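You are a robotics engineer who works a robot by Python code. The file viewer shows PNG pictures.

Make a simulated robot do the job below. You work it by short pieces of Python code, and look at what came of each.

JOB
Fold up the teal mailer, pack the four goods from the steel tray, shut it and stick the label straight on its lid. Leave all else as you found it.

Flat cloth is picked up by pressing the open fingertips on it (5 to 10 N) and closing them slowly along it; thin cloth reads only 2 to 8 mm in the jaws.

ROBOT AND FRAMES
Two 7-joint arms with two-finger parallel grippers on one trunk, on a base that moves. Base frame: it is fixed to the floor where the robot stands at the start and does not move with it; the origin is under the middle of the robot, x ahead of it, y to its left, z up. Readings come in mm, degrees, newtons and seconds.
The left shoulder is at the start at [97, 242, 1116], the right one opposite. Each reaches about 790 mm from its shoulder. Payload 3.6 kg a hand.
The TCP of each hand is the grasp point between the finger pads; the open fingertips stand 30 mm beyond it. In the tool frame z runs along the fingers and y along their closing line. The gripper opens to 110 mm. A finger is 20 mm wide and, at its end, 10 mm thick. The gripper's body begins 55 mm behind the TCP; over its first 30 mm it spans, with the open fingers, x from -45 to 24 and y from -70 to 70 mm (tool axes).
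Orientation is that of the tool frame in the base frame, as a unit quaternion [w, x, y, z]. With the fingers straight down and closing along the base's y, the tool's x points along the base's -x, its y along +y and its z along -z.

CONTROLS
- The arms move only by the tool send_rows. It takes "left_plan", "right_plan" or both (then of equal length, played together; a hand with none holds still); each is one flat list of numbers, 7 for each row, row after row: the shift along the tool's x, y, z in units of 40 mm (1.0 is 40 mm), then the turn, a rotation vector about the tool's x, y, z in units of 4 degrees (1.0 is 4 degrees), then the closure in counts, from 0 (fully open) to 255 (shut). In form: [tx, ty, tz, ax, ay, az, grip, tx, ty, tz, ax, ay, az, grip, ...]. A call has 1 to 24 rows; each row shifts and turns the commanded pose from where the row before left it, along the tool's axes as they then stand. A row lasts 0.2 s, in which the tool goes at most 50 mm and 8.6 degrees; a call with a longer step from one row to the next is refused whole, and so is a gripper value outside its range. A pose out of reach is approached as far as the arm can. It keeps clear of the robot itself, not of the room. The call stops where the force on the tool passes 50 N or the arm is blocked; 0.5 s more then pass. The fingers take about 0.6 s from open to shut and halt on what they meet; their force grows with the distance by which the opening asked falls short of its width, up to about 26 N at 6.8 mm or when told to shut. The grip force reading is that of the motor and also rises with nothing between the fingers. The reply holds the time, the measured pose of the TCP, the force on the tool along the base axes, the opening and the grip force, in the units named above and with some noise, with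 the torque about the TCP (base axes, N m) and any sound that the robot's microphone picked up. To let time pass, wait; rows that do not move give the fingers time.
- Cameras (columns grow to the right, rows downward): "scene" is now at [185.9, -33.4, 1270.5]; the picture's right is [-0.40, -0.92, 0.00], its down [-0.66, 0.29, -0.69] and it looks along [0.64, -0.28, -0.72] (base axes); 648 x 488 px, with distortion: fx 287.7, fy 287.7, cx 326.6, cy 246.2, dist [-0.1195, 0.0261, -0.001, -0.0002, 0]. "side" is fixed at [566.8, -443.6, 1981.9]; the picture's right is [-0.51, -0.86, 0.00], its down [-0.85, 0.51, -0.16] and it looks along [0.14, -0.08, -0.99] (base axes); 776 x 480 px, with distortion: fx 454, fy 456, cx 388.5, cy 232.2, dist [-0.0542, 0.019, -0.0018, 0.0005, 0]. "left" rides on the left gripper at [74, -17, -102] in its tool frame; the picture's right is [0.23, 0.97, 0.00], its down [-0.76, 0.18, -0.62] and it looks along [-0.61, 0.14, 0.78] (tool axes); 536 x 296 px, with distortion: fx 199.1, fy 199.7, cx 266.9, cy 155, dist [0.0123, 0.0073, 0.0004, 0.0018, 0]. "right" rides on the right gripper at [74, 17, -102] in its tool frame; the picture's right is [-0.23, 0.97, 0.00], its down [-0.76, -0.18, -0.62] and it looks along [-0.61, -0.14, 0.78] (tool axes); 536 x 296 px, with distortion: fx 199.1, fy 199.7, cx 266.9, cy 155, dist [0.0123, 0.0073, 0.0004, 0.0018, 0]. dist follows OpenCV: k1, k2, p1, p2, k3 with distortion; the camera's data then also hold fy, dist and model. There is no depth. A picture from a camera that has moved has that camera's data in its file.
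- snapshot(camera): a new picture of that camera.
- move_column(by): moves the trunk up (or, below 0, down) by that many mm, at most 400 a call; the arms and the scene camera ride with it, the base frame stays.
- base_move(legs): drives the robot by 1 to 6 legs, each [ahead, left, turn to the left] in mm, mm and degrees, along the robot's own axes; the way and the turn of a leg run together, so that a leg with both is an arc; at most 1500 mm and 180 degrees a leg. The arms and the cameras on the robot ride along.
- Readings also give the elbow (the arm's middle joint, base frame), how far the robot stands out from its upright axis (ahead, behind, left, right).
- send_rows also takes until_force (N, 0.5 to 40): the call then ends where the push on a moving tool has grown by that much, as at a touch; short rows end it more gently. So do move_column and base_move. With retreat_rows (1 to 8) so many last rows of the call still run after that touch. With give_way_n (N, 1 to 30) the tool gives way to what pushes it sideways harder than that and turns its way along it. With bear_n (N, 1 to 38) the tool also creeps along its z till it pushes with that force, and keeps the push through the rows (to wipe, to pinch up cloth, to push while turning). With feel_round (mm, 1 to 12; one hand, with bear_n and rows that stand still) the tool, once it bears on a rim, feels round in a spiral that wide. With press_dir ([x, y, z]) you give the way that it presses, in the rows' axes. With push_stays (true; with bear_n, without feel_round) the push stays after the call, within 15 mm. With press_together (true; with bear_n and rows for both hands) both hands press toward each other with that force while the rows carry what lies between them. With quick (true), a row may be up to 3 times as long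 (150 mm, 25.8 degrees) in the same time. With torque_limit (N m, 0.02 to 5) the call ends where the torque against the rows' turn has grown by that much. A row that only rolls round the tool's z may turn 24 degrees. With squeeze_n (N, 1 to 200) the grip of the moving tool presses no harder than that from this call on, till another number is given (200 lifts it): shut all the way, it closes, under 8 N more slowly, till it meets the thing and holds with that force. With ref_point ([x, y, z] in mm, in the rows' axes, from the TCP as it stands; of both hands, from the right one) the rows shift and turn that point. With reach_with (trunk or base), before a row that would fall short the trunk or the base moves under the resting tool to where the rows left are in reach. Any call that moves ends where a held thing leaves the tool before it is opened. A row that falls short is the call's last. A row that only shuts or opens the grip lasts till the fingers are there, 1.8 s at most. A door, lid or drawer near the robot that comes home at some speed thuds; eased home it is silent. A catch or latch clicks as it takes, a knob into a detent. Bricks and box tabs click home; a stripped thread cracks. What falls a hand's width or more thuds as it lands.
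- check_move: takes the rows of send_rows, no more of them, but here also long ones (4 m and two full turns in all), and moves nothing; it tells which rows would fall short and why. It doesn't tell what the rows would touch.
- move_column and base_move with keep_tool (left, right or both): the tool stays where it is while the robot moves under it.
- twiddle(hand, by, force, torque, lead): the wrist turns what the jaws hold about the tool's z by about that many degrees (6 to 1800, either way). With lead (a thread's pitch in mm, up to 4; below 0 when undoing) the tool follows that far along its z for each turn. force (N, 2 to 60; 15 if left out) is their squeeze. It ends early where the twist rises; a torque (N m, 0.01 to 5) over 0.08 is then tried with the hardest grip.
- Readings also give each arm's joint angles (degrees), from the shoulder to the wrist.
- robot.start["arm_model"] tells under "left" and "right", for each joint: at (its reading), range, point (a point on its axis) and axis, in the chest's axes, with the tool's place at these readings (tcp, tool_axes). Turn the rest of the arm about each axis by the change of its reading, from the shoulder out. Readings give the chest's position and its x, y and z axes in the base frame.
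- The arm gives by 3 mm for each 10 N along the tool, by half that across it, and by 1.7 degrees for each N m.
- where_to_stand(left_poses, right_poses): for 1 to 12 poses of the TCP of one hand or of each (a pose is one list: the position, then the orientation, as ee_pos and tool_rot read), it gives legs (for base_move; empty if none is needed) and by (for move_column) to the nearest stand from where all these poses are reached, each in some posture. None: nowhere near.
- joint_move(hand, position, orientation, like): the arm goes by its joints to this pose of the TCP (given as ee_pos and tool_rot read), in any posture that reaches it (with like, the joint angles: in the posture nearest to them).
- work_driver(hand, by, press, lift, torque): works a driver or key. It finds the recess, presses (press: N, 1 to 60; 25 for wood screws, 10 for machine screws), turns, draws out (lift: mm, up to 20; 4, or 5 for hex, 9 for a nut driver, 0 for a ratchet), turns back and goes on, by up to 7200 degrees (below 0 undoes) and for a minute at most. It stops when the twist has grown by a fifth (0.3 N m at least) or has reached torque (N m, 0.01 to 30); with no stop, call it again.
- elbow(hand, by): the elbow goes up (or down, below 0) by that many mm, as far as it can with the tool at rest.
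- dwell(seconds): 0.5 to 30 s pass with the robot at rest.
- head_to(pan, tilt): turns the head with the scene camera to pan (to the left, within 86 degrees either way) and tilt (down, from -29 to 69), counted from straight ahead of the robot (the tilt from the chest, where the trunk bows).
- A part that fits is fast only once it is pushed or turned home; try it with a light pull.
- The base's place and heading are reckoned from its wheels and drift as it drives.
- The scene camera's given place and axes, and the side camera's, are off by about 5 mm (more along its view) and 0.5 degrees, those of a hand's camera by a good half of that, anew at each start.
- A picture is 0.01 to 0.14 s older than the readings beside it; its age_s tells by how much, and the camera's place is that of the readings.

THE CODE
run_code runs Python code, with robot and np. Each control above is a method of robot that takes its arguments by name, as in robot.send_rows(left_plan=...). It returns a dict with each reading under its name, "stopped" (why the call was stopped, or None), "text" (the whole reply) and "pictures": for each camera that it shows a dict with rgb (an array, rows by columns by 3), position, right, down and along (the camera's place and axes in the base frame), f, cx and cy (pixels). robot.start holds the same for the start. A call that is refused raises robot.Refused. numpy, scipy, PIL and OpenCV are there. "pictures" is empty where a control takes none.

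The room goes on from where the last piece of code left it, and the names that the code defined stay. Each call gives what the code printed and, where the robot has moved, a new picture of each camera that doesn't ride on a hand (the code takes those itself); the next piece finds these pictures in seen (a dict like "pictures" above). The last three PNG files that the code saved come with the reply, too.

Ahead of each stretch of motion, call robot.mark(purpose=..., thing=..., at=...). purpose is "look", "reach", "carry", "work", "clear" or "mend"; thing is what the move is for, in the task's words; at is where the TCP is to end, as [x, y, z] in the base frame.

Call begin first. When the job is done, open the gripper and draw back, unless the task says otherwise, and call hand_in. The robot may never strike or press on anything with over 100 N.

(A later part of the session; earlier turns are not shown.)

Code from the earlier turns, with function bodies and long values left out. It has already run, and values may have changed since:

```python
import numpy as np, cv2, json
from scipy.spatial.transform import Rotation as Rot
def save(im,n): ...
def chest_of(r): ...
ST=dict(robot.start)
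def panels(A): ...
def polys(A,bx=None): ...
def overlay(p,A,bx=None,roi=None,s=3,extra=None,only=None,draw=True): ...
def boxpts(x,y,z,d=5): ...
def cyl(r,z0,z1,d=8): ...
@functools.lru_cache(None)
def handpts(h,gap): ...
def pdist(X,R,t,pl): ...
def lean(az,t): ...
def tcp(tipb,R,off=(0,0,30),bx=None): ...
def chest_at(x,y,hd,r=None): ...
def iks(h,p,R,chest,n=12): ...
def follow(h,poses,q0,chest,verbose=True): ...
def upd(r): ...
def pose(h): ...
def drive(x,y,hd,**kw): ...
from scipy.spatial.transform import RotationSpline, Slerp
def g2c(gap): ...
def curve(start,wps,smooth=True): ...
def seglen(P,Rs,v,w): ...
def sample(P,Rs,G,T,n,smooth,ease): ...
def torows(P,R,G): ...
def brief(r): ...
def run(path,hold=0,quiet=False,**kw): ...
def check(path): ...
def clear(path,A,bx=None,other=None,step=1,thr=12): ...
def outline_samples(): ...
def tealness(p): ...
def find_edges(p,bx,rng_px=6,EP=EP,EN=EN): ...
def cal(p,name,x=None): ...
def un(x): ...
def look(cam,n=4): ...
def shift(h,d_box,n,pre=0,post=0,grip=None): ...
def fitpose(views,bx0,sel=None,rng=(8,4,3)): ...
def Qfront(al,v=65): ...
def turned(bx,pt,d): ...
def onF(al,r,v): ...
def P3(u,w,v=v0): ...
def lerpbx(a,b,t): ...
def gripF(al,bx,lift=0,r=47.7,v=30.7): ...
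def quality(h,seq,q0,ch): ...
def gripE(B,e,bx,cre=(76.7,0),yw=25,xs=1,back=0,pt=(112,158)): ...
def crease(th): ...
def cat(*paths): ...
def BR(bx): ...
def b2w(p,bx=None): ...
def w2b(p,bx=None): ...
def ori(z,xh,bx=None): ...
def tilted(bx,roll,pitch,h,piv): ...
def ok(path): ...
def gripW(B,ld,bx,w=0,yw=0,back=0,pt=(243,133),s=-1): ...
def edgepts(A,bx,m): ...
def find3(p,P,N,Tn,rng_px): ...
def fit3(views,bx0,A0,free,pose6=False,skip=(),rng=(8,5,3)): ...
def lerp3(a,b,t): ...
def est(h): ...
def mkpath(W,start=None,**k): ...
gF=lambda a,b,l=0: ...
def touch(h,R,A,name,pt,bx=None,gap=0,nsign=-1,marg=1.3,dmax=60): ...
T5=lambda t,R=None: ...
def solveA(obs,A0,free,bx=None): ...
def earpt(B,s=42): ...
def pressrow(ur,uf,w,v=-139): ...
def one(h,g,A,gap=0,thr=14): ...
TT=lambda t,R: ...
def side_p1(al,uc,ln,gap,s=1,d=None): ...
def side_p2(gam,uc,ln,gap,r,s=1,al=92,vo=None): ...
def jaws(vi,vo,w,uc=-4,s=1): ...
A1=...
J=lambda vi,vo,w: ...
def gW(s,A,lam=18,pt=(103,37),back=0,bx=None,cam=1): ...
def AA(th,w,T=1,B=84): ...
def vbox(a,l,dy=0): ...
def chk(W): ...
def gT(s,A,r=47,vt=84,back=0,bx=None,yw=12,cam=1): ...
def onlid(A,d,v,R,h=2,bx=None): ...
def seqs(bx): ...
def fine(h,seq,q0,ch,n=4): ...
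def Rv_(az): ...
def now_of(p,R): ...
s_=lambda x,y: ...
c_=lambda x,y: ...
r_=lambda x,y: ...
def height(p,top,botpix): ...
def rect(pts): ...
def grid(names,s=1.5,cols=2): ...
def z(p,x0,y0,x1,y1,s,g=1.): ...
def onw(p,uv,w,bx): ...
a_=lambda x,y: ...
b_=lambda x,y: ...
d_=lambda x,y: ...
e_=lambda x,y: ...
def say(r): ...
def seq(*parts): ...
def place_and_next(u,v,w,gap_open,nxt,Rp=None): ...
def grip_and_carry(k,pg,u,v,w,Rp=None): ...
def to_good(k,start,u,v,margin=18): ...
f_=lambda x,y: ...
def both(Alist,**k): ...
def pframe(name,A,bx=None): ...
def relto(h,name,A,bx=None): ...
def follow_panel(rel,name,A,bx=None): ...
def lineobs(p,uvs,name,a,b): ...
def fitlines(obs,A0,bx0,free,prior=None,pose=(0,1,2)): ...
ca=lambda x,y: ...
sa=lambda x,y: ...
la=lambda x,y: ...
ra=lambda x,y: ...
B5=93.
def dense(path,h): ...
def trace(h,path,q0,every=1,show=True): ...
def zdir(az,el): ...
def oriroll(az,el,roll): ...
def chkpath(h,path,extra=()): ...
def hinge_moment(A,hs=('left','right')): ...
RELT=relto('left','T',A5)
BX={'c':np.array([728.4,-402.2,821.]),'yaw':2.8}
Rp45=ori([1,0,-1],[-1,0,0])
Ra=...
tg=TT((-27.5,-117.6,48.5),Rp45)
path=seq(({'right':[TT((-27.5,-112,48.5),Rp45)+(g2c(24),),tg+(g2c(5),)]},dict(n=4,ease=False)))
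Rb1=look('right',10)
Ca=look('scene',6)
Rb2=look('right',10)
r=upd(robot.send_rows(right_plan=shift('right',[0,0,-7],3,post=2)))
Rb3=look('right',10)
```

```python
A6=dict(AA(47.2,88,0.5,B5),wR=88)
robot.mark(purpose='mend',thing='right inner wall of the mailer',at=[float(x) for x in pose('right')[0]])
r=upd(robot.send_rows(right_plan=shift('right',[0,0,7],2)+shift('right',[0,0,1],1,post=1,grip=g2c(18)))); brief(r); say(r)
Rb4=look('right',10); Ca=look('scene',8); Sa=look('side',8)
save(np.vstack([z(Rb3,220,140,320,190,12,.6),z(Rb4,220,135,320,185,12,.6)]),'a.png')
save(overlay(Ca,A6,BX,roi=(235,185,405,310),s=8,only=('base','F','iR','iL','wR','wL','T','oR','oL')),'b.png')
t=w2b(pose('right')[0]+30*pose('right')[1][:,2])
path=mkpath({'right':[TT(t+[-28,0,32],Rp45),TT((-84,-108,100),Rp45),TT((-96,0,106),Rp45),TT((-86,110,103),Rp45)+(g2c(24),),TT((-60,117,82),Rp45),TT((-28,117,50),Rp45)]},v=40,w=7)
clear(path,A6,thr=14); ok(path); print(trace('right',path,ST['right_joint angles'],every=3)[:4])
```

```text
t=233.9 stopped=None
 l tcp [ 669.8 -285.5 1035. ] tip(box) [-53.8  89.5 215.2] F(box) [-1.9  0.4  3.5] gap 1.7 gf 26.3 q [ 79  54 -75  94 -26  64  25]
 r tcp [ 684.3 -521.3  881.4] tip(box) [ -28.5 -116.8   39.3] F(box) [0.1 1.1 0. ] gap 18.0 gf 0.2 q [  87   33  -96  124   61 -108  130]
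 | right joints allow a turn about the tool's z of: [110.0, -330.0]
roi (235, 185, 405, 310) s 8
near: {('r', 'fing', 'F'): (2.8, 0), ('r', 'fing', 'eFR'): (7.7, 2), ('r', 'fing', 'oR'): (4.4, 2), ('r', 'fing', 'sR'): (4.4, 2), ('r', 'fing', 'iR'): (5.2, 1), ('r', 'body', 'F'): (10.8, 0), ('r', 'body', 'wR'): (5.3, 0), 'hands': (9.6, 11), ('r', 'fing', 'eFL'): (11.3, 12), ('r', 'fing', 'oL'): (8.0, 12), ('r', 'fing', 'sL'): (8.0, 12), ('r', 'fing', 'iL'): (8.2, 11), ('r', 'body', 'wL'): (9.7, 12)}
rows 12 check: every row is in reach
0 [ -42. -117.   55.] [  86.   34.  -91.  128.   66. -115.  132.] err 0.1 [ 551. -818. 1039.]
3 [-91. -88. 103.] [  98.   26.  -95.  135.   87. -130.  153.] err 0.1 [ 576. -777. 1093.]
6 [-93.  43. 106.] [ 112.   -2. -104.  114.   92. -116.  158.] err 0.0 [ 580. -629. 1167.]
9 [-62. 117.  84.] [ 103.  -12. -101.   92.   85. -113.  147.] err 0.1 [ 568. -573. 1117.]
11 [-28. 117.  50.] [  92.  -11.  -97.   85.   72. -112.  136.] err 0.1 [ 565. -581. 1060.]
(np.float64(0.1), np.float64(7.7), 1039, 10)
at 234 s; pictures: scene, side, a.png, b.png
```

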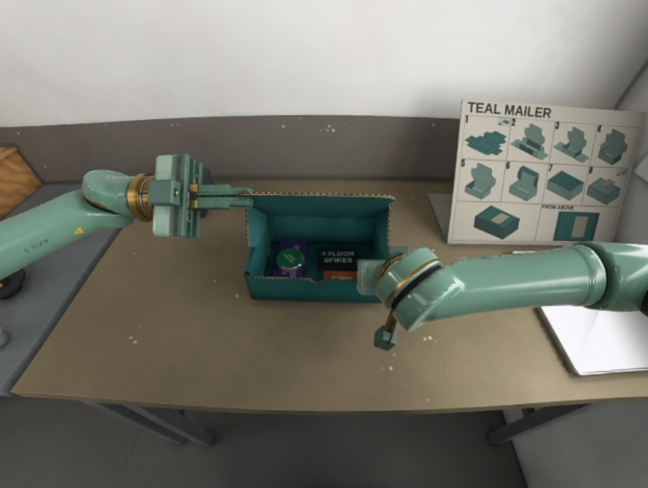

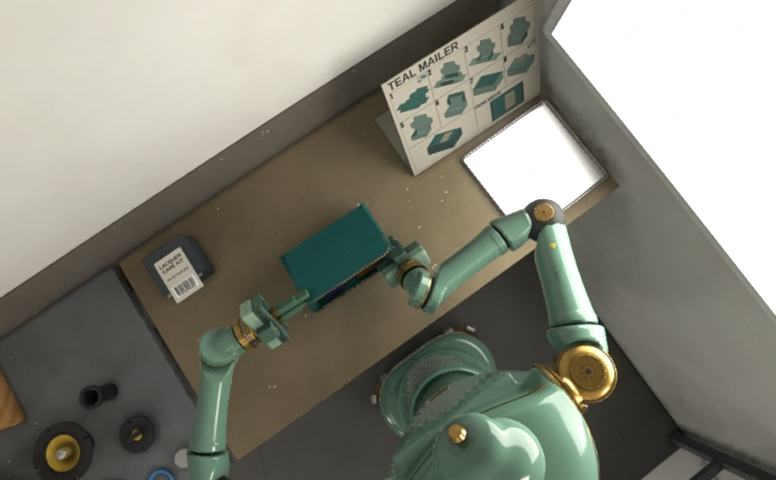

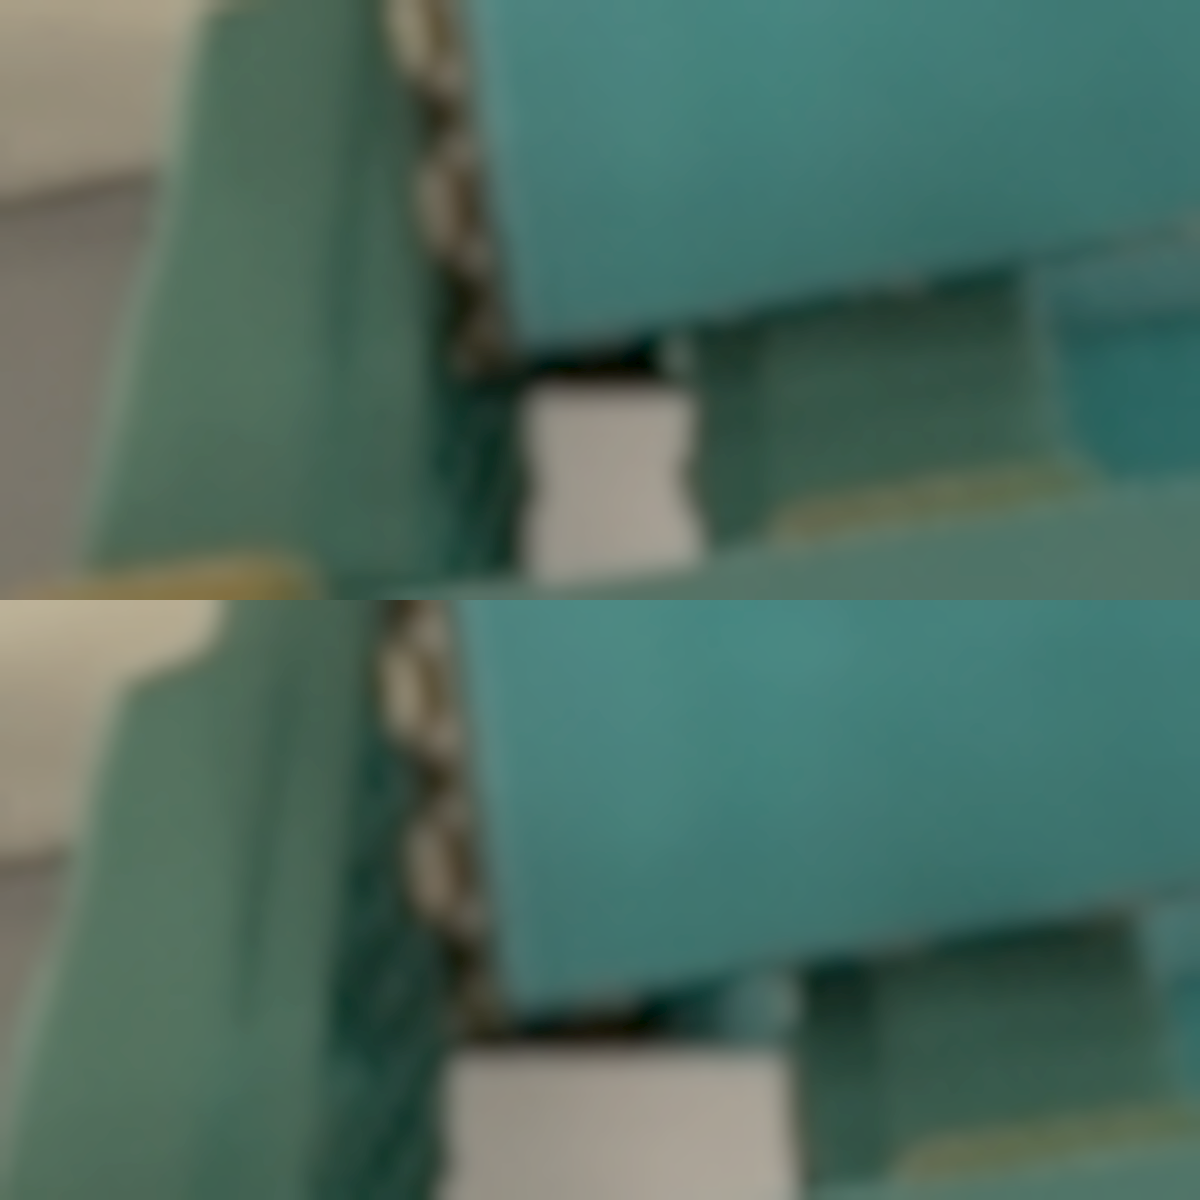

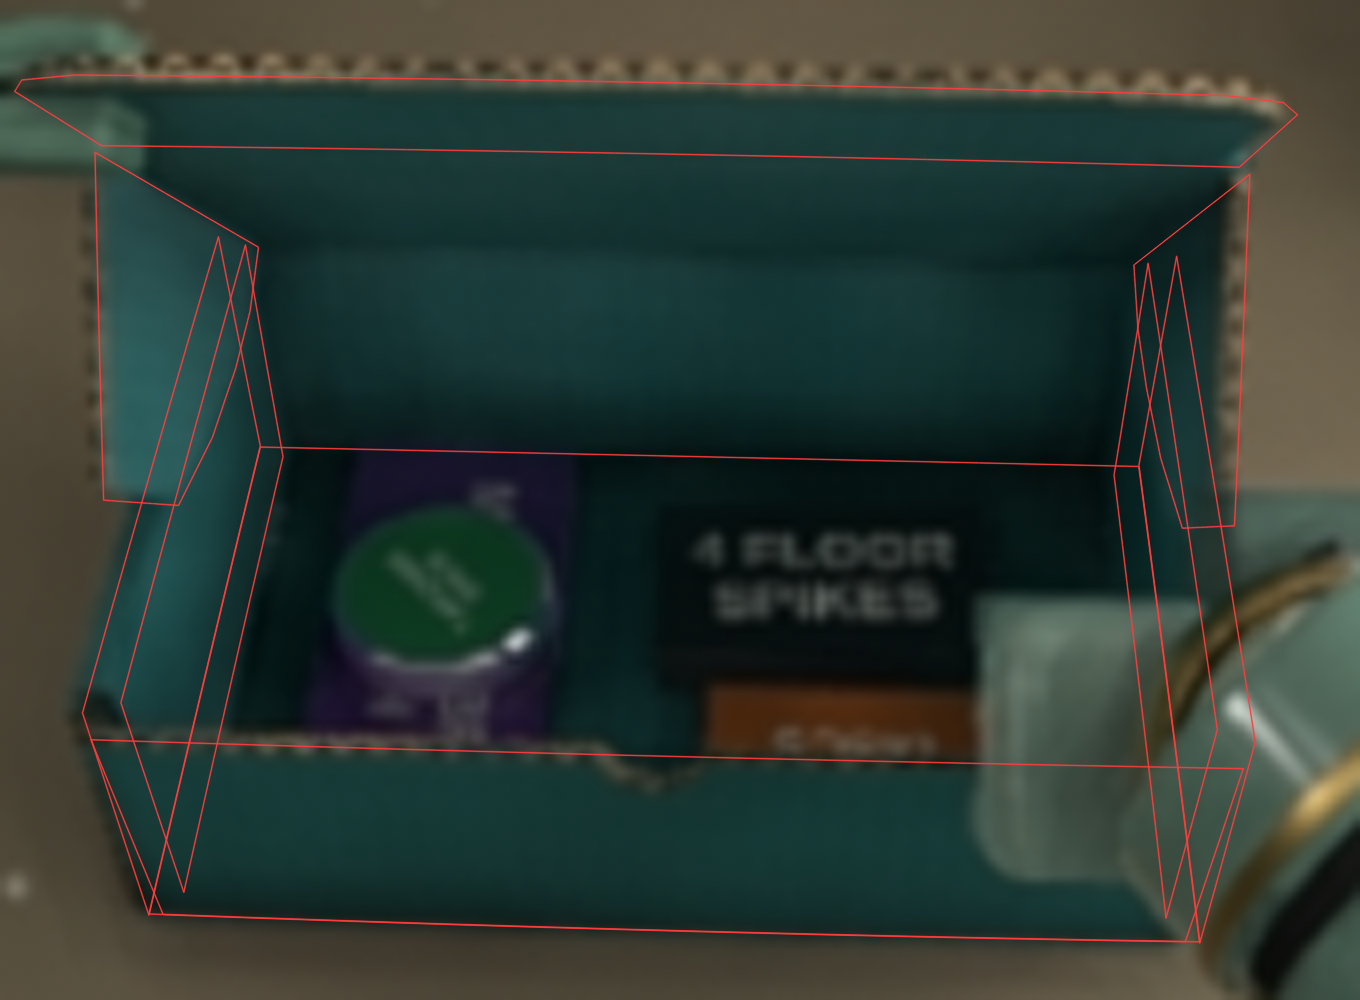

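```python
BX={'c':b2w([0,1.0,0]),'yaw':2.8}; Rd=ori([0,0,-1],[-1,0,0]); Rp45=ori([1,0,-1],[-1,0,0])
t=w2b(pose('right')[0]+30*pose('right')[1][:,2])
path=mkpath({'right':[TT(t+[-26,0,31],Rp45),TT((-84,-108,100),Rp45),TT((-96,0,106),Rp45),TT((-88,110,103),Rp45)+(g2c(26),),TT((-62,117.3,83),Rp45),TT((-29,117.3,49),Rp45)]},v=33,w=7)
clear(path,A6,thr=8)
if ok(path):
    robot.mark(purpose='mend',thing='left inner wall of the mailer',at=[float(x) for x in path['right'][0][-1]])
    r=run(path); say(r)
    Rc0=look('right',10)
    save(overlay(Rc0,A6,BX,roi=(100,0,436,200),s=4.5,only=('F','iL','wL','oL','sL')),'a.png'); save(z(Rc0,220,125,320,190,14,.6),'b.png')
```

```text
near: {('r', 'fing', 'F'): (2.8, 0), ('r', 'fing', 'oR'): (5.2, 2), ('r', 'fing', 'sR'): (4.2, 1), ('r', 'fing', 'iR'): (4.2, 1), ('r', 'body', 'wR'): (5.5, 0), 'hands': (10.5, 11)}
rows 12 check: every row is in reach
t=236.7 stopped=None
 l tcp [ 669.3 -287.6 1035.5] tip(box) [-54.3  86.4 215.6] F(box) [-0.8  0.2  3.1] gap 1.7 gf 25.7 q [ 80  54 -75  95 -26  64  25]
 r tcp [ 671.  -286.7  891.7] tip(box) [-30.6 117.1  49.3] F(box) [-0.2 -0.1 -0.9] gap 26.5 gf 0.0 q [  90  -11  -95   85   71 -113  136]
 | right joints allow a turn about the tool's z of: [70.0, -310.0]
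roi (100, 0, 436, 200) s 4.5
at 237 s; pictures: scene, side, a.png, b.png
```

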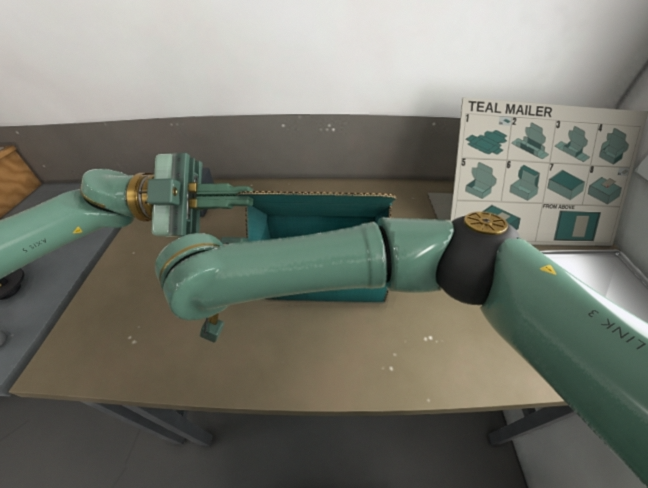

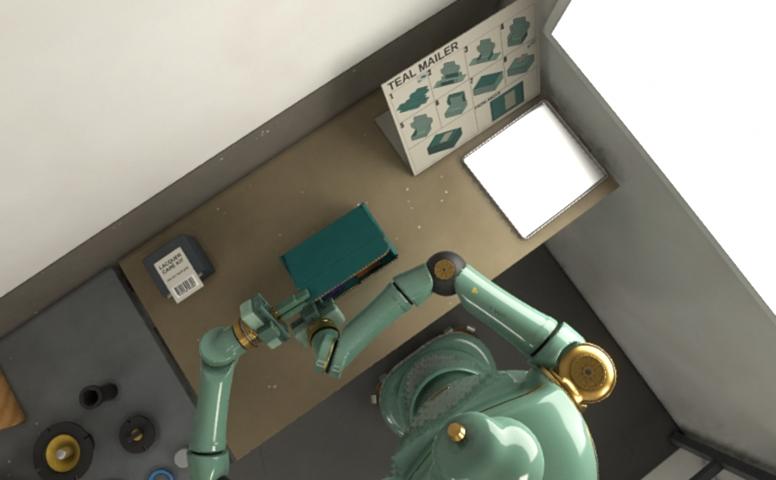

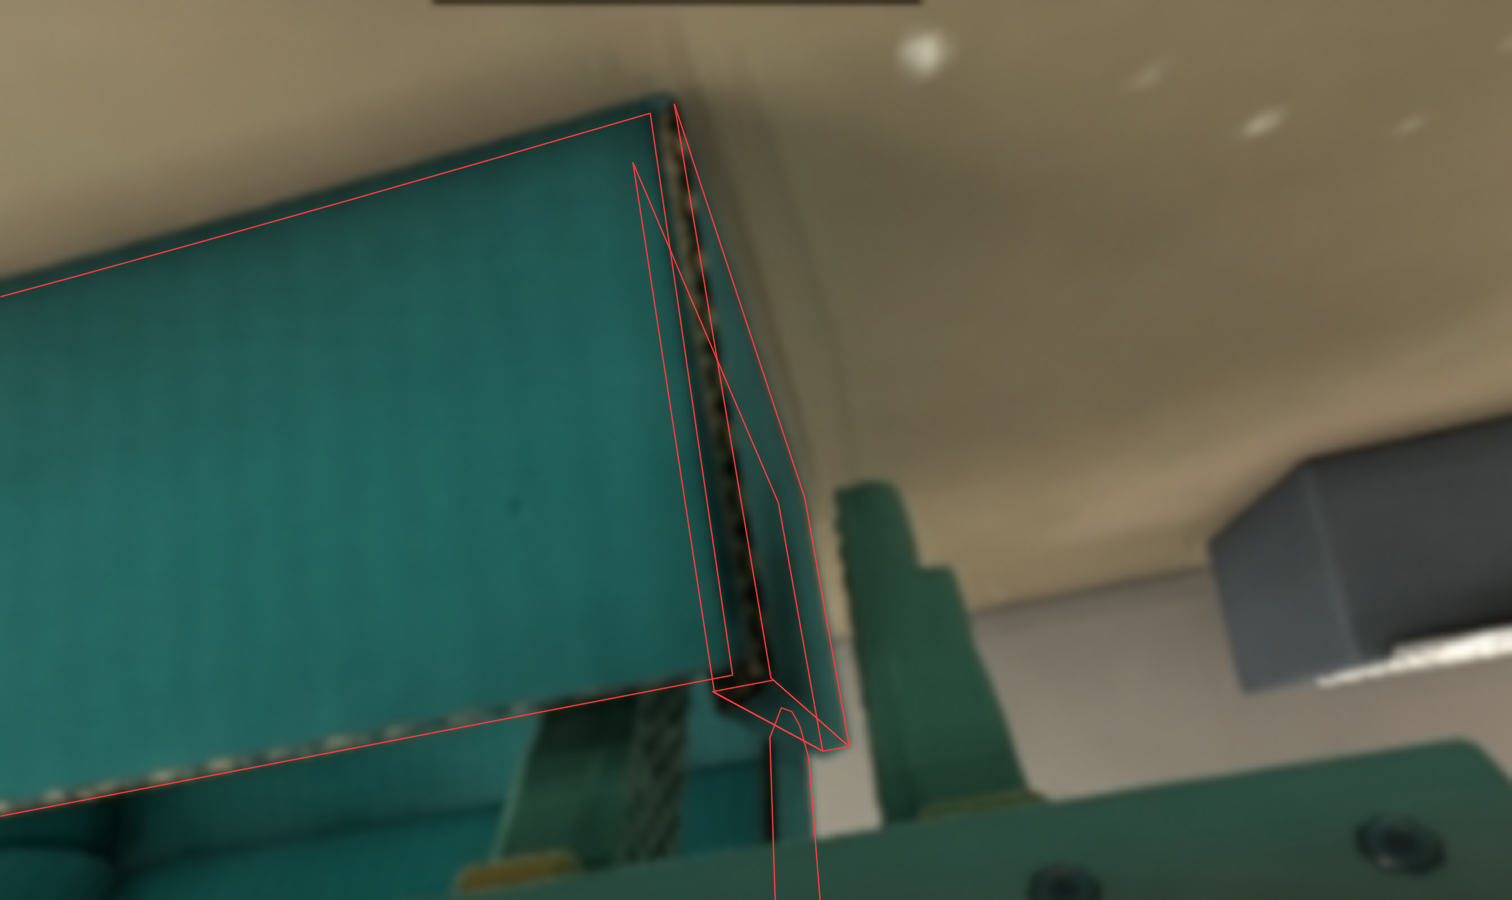

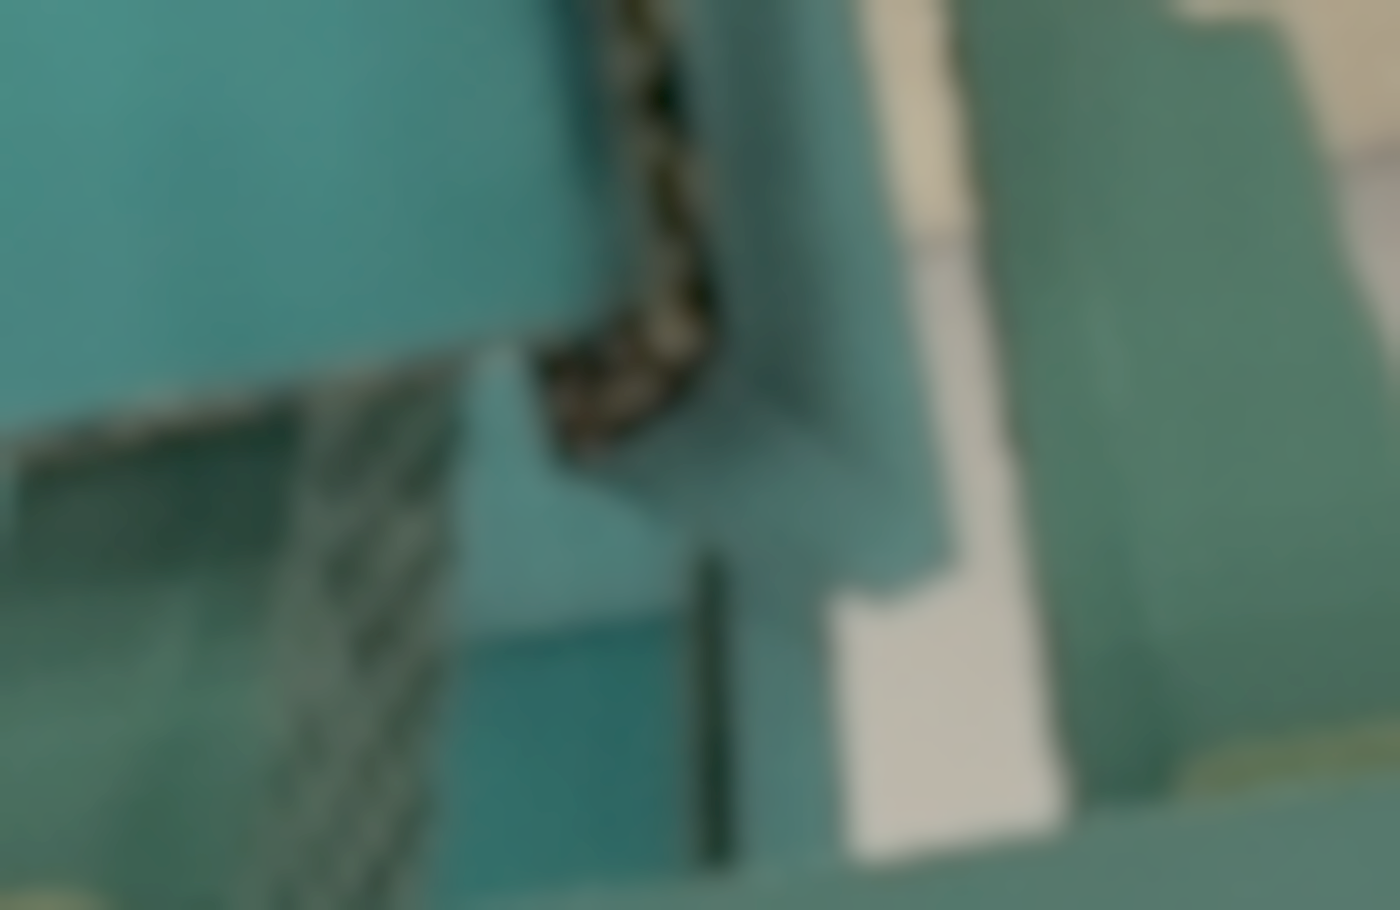

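```python
tg=TT((-29.5,116.6,49.5),Rp45)
robot.mark(purpose='mend',thing='left inner wall of the mailer',at=[float(x) for x in tg[0]-[0,0,7]])
r=run(seq(({'right':[tg+(g2c(5),)]},dict(n=2,ease=False))),hold=2,quiet=True); say(r); print(r['stopped'],ST['right_finger_gap'],ST['right_finger_force'],ST['right_force'])
if not r['stopped'] and ST['right_finger_force']>10:
    r=upd(robot.send_rows(right_plan=shift('right',[0,0,-16],5,post=1))); brief(r); say(r)
Rc1=look('right',10); save(z(Rc1,220,130,320,195,14,.6),'a.png')
```

```text
None 8.9 16.2 [-0.4, 1.7, -0.2]
t=239.8 stopped=None
 l tcp [ 669.1 -288.3 1034.2] tip(box) [-54.6  85.7 214.3] F(box) [ 2.7 -1.6  0.5] gap 1.7 gf 25.4 q [ 79  54 -75  95 -26  64  25]
 r tcp [ 673.7 -287.9  884.6] tip(box) [-27.5 115.9  42.7] F(box) [-1.5  1.5 20.7] gap 9.5 gf 15.0 q [  89  -11  -96   84   69 -112  136]
 | right joints allow a turn about the tool's z of: [70.0, -310.0]
 | heard: click, click
  SOUND> heard: click, click
at 240 s; pictures: scene, side, a.png
```

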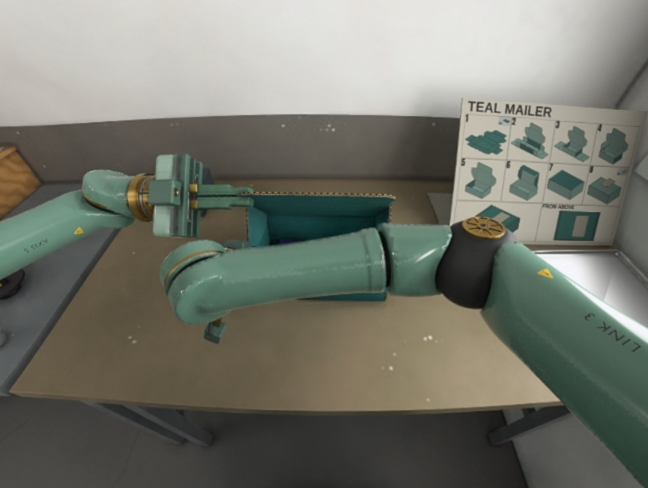

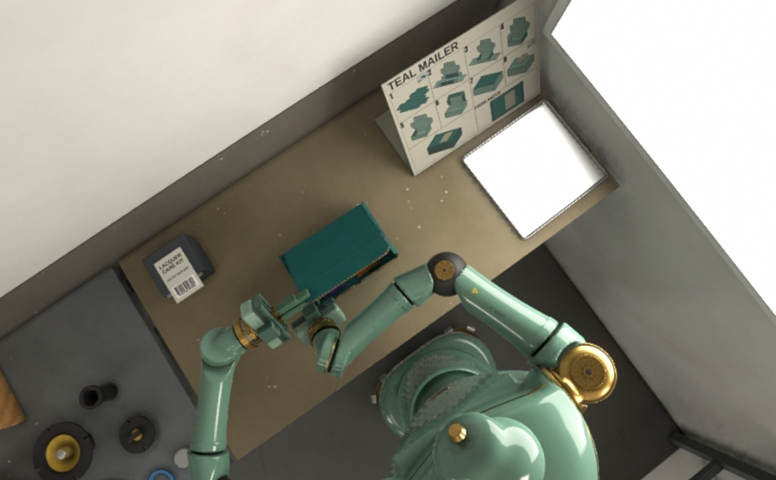

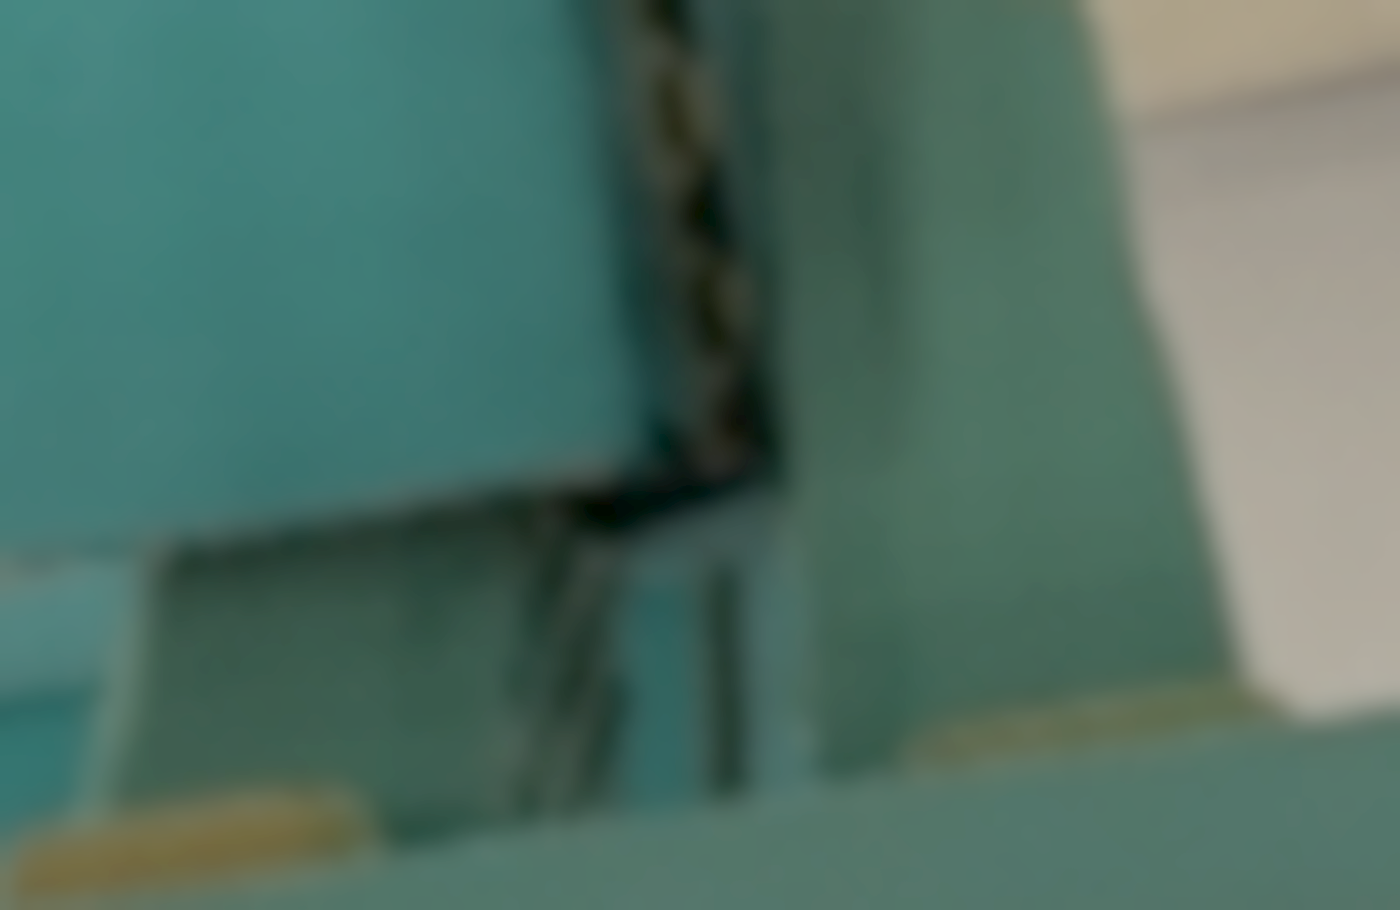

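```python
robot.mark(purpose='clear',thing='left inner wall of the mailer',at=[float(x) for x in TT((-135,35,140),Rp45)[0]])
r=upd(robot.send_rows(right_plan=shift('right',[0,0,8],2)+shift('right',[0,0,1.5],1,post=1,grip=g2c(20)))); say(r); print(r['stopped'],ST['right_finger_gap'],ST['right_force'])
t=w2b(pose('right')[0]+30*pose('right')[1][:,2]); print(t)
Rp30=ori([0.5,0,-0.866],[-1,0,0])
path=mkpath({'right':[TT(t+[-28,0,32],Rp45),TT((-86,108,101),Rp45),TT((-138,35,135),Rp30)+(g2c(8),)]},v=35,w=7)
clear(path,A6,thr=10)
if ST['right_finger_gap']>16 and ok(path):
    r=run(path); say(r)
    Ca=look('scene',8); Sa=look('side',8); Ra=look('right',10)
    save(overlay(Ra,A6,BX,roi=(0,0,536,230),s=3,only=('base','F','iR','iL','wR','wL','T','oR','oL')),'a.png'); save(z(Ra,0,0,536,230,3,.6),'b.png'); save(overlay(Sa,A6,BX,s=7),'c.png')
    R2=relto('left','T',A6); print(RELT[0],R2[0],np.degrees(Rot.from_matrix(RELT[1]@R2[1].T).as_rotvec()))
```

```text
None 20.5 [1.0, 0.6, 0.1]
[-27.4 116.   42.3]
near: {('r', 'fing', 'F'): (5.9, 0), ('r', 'fing', 'eFL'): (7.6, 2), ('r', 'fing', 'oL'): (4.1, 2), ('r', 'fing', 'sL'): (4.1, 2), ('r', 'fing', 'iL'): (7.3, 1), ('r', 'body', 'wL'): (5.5, 0), 'hands': (13.5, 1)}
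rows 6 check: every row is in reach
t=243.2 stopped=None
 l tcp [ 670.5 -287.1 1035. ] tip(box) [-53.1  86.8 215.1] F(box) [-0.5  0.   1.3] gap 1.7 gf 26.4 q [ 80  54 -75  95 -26  64  25]
 r tcp [ 573.9 -372.8  983.5] tip(box) [-137.9   36.1  136.5] F(box) [-0.9  0.3  0.1] gap 8.9 gf 0.1 q [ 106    2  -87  115  113 -129  158]
 | right joints allow a turn about the tool's z of: [20.0, -340.0]
roi (0, 0, 536, 230) s 3
roi (263, 186, 412, 326) s 7
[340.7 116.5  -0. ] [338.6 116.8  -3.3] [-0.  -0.4  0.2]
at 243 s; pictures: scene, side, a.png, b.png, c.png
```

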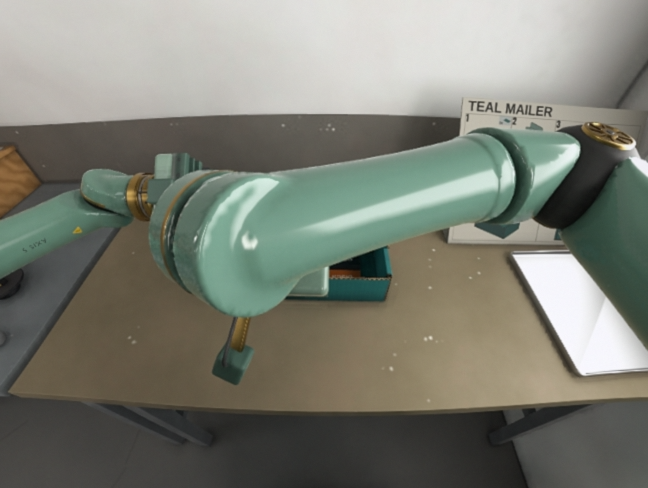

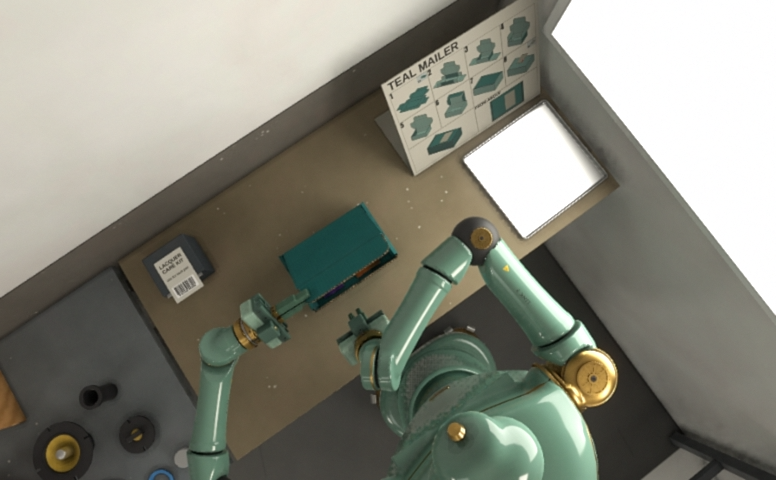

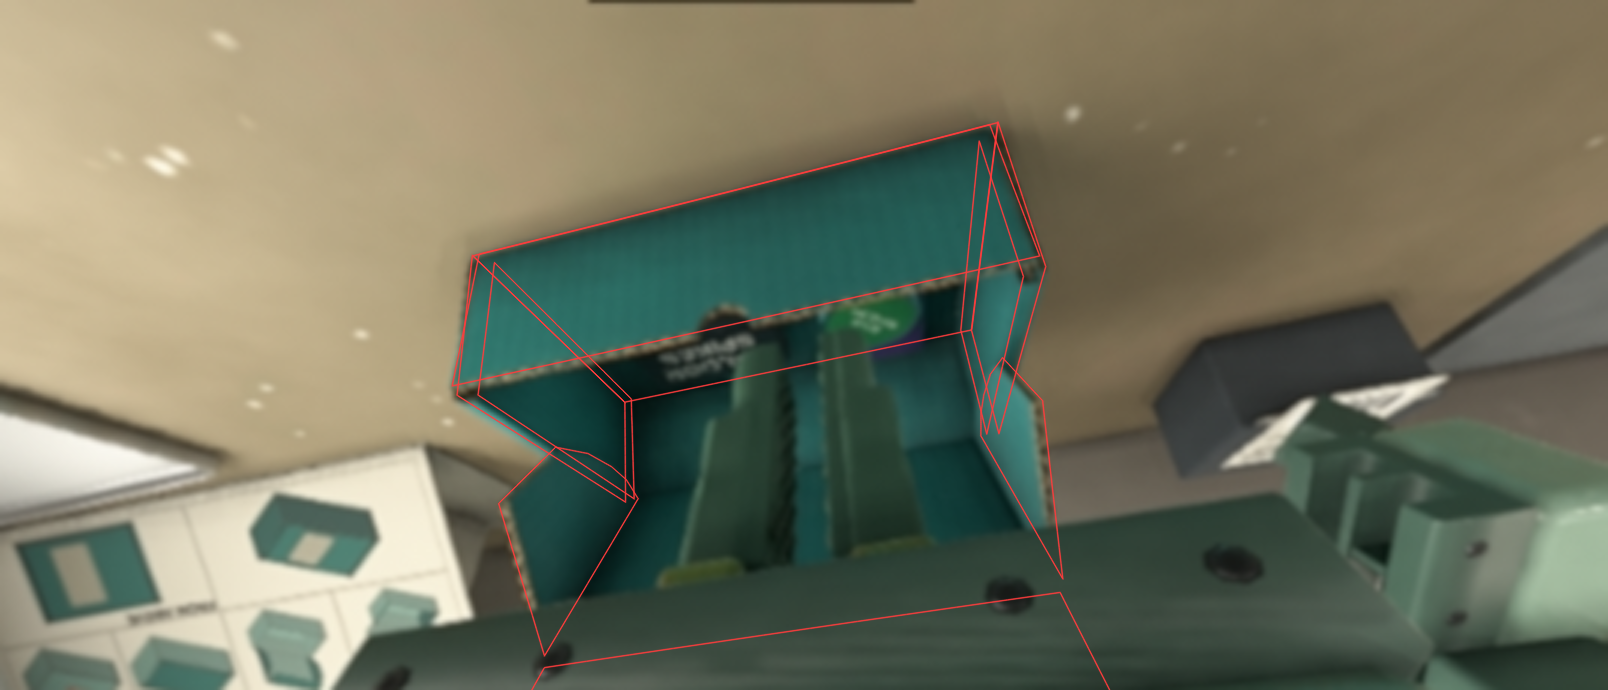

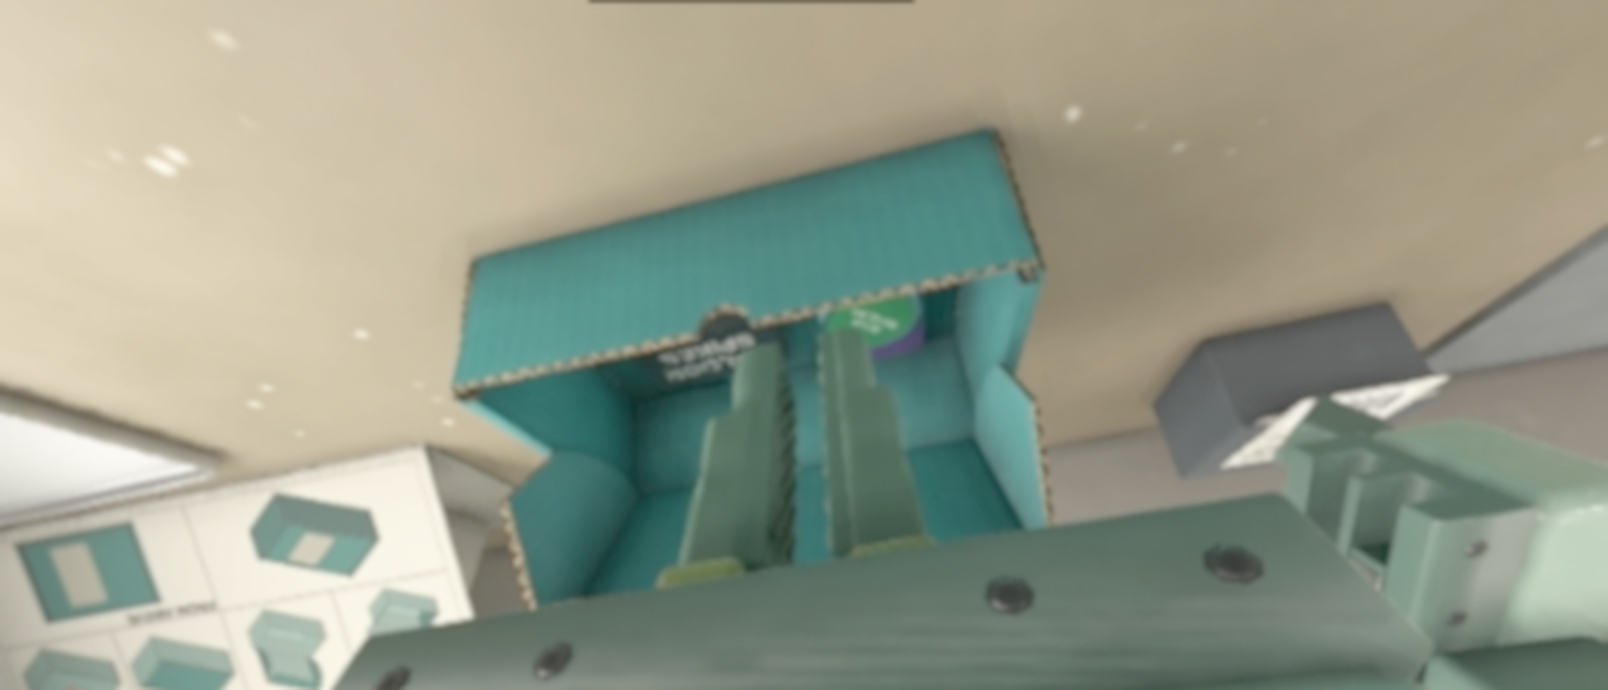

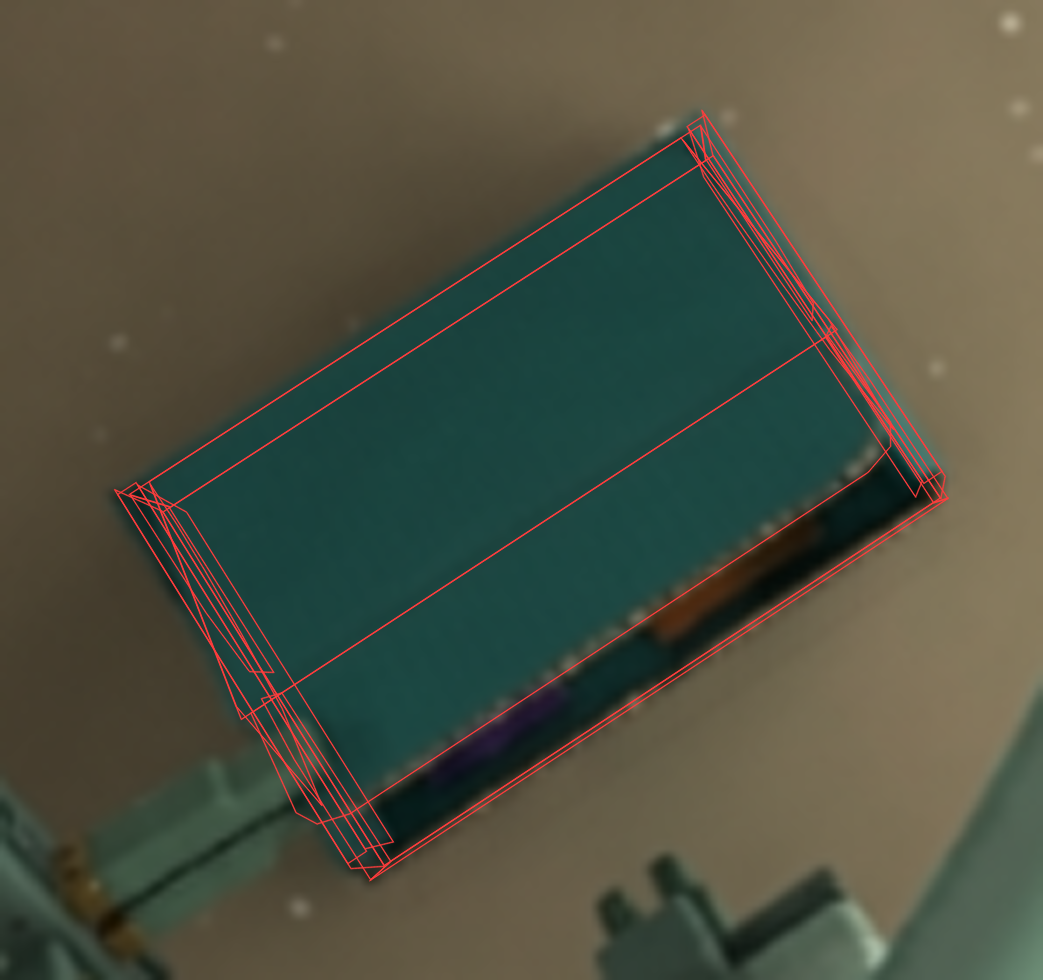

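```python
BX={'c':b2w([1.5,0,0]),'yaw':2.9}; Rd=ori([0,0,-1],[-1,0,0]); A1['F']=86; B6=91.
A6=AA(47.4,88.5,0.5,B6); R2=relto('left','T',A6); print(RELT[0],R2[0])
RELT=((RELT[0]+R2[0])/2*np.array([1,1,0]),RELT[1])
TS=[(47,15),(46,30),(44,45),(42,60),(39,73),(36,86),(33,98)]
As=[AA(th,88.5,T,B6) for th,T in TS]
Rs_=Slerp([0,1],Rot.from_matrix([pose('right')[1],Rd]))([.25,.5,.75,.9,1,1,1]).as_matrix()
tips=[(-150,25,165),(-148,15,200),(-120,10,228),(-75,8,228),(-25,8,205),(22,8,160),(44,8,120)]
path=mkpath({'left':[follow_panel(RELT,'T',A) for A in As],'right':[TT(t,R)+(255,) for t,R in zip(tips,Rs_)]},v=40,w=7,sync=True)
n=len(path['left'][0])-1
def Aof(i):
    R=path['left'][1][i]@RELT[1].T; d=BR(BX).T@R[:,0]; ang=np.degrees(np.arctan2(d[2],-d[0]))
    T=np.interp(-ang,[-46.9]+[T-th for th,T in TS],[.5]+[T for th,T in TS]); return AA(ang+T,88.5,T,B6)
clear(path,lambda s:Aof(int(round(s*n))),thr=16)
if ok(path):
    robot.mark(purpose='work',thing="mailer's tuck flap",at=[float(x) for x in path['left'][0][-1]])
    r=run(path); say(r); print('err',(pose('left')[0]-path['left'][0][-1])@BR(BX),np.degrees(Rot.from_matrix(path['left'][1][-1].T@pose('left')[1]).as_rotvec()),np.array(ST['left_wrist_torque'])@BR(BX)*100,ST['left_elbow'])
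    A7=As[-1]; Ca=look('scene',8); Sa=look('side',8); Ra=look('right',8); La=look('left',8)
    save(np.vstack([overlay(La,A7,BX,roi=(0,0,536,200),s=3),overlay(Ra,A7,BX,roi=(0,0,536,200),s=3)]),'a.png'); save(overlay(Ca,A7,BX,s=7),'b.png'); save(overlay(Sa,A7,BX,s=7),'c.png')
```

```text
[340.7 116.5  -0. ] [341.2 116.9   0.3]
near: {('l', 'fing', 'T'): (0.0, 1), ('l', 'fing', 'wL'): (0.9, 17), ('r', 'fing', 'lid'): (15.4, 17)}
rows 17 check: every row is in reach
t=247.2 stopped=None
 l tcp [ 656.6 -288.7  938.8] tip(box) [-68.1  86.  116.4] F(box) [0.  0.3 0.6] gap 1.6 gf 25.8 q [ 56  49 -55  93 -49  68 -84]
 r tcp [ 772.4 -394.6  969.3] tip(box) [ 42.8   4.2 118.3] F(box) [-0.4  0.3 -0.2] gap 0.0 gf 20.0 q [  98   -7  -66   44  115 -130   96]
 | left joints allow a turn about the tool's z of: [90.0, -310.0]
 | right joints allow a turn about the tool's z of: [80.0, -270.0]
err [-0.4 -0.7 -2.9] [ 0.3 -0.1 -0.4] [-2.  19.1 13. ] [389.2, 24.3, 969.6]
roi (0, 0, 536, 200) s 3
roi (0, 0, 536, 200) s 3
roi (228, 198, 406, 316) s 7
roi (263, 185, 412, 325) s 7
at 247 s; pictures: scene, side, a.png, b.png, c.png
```

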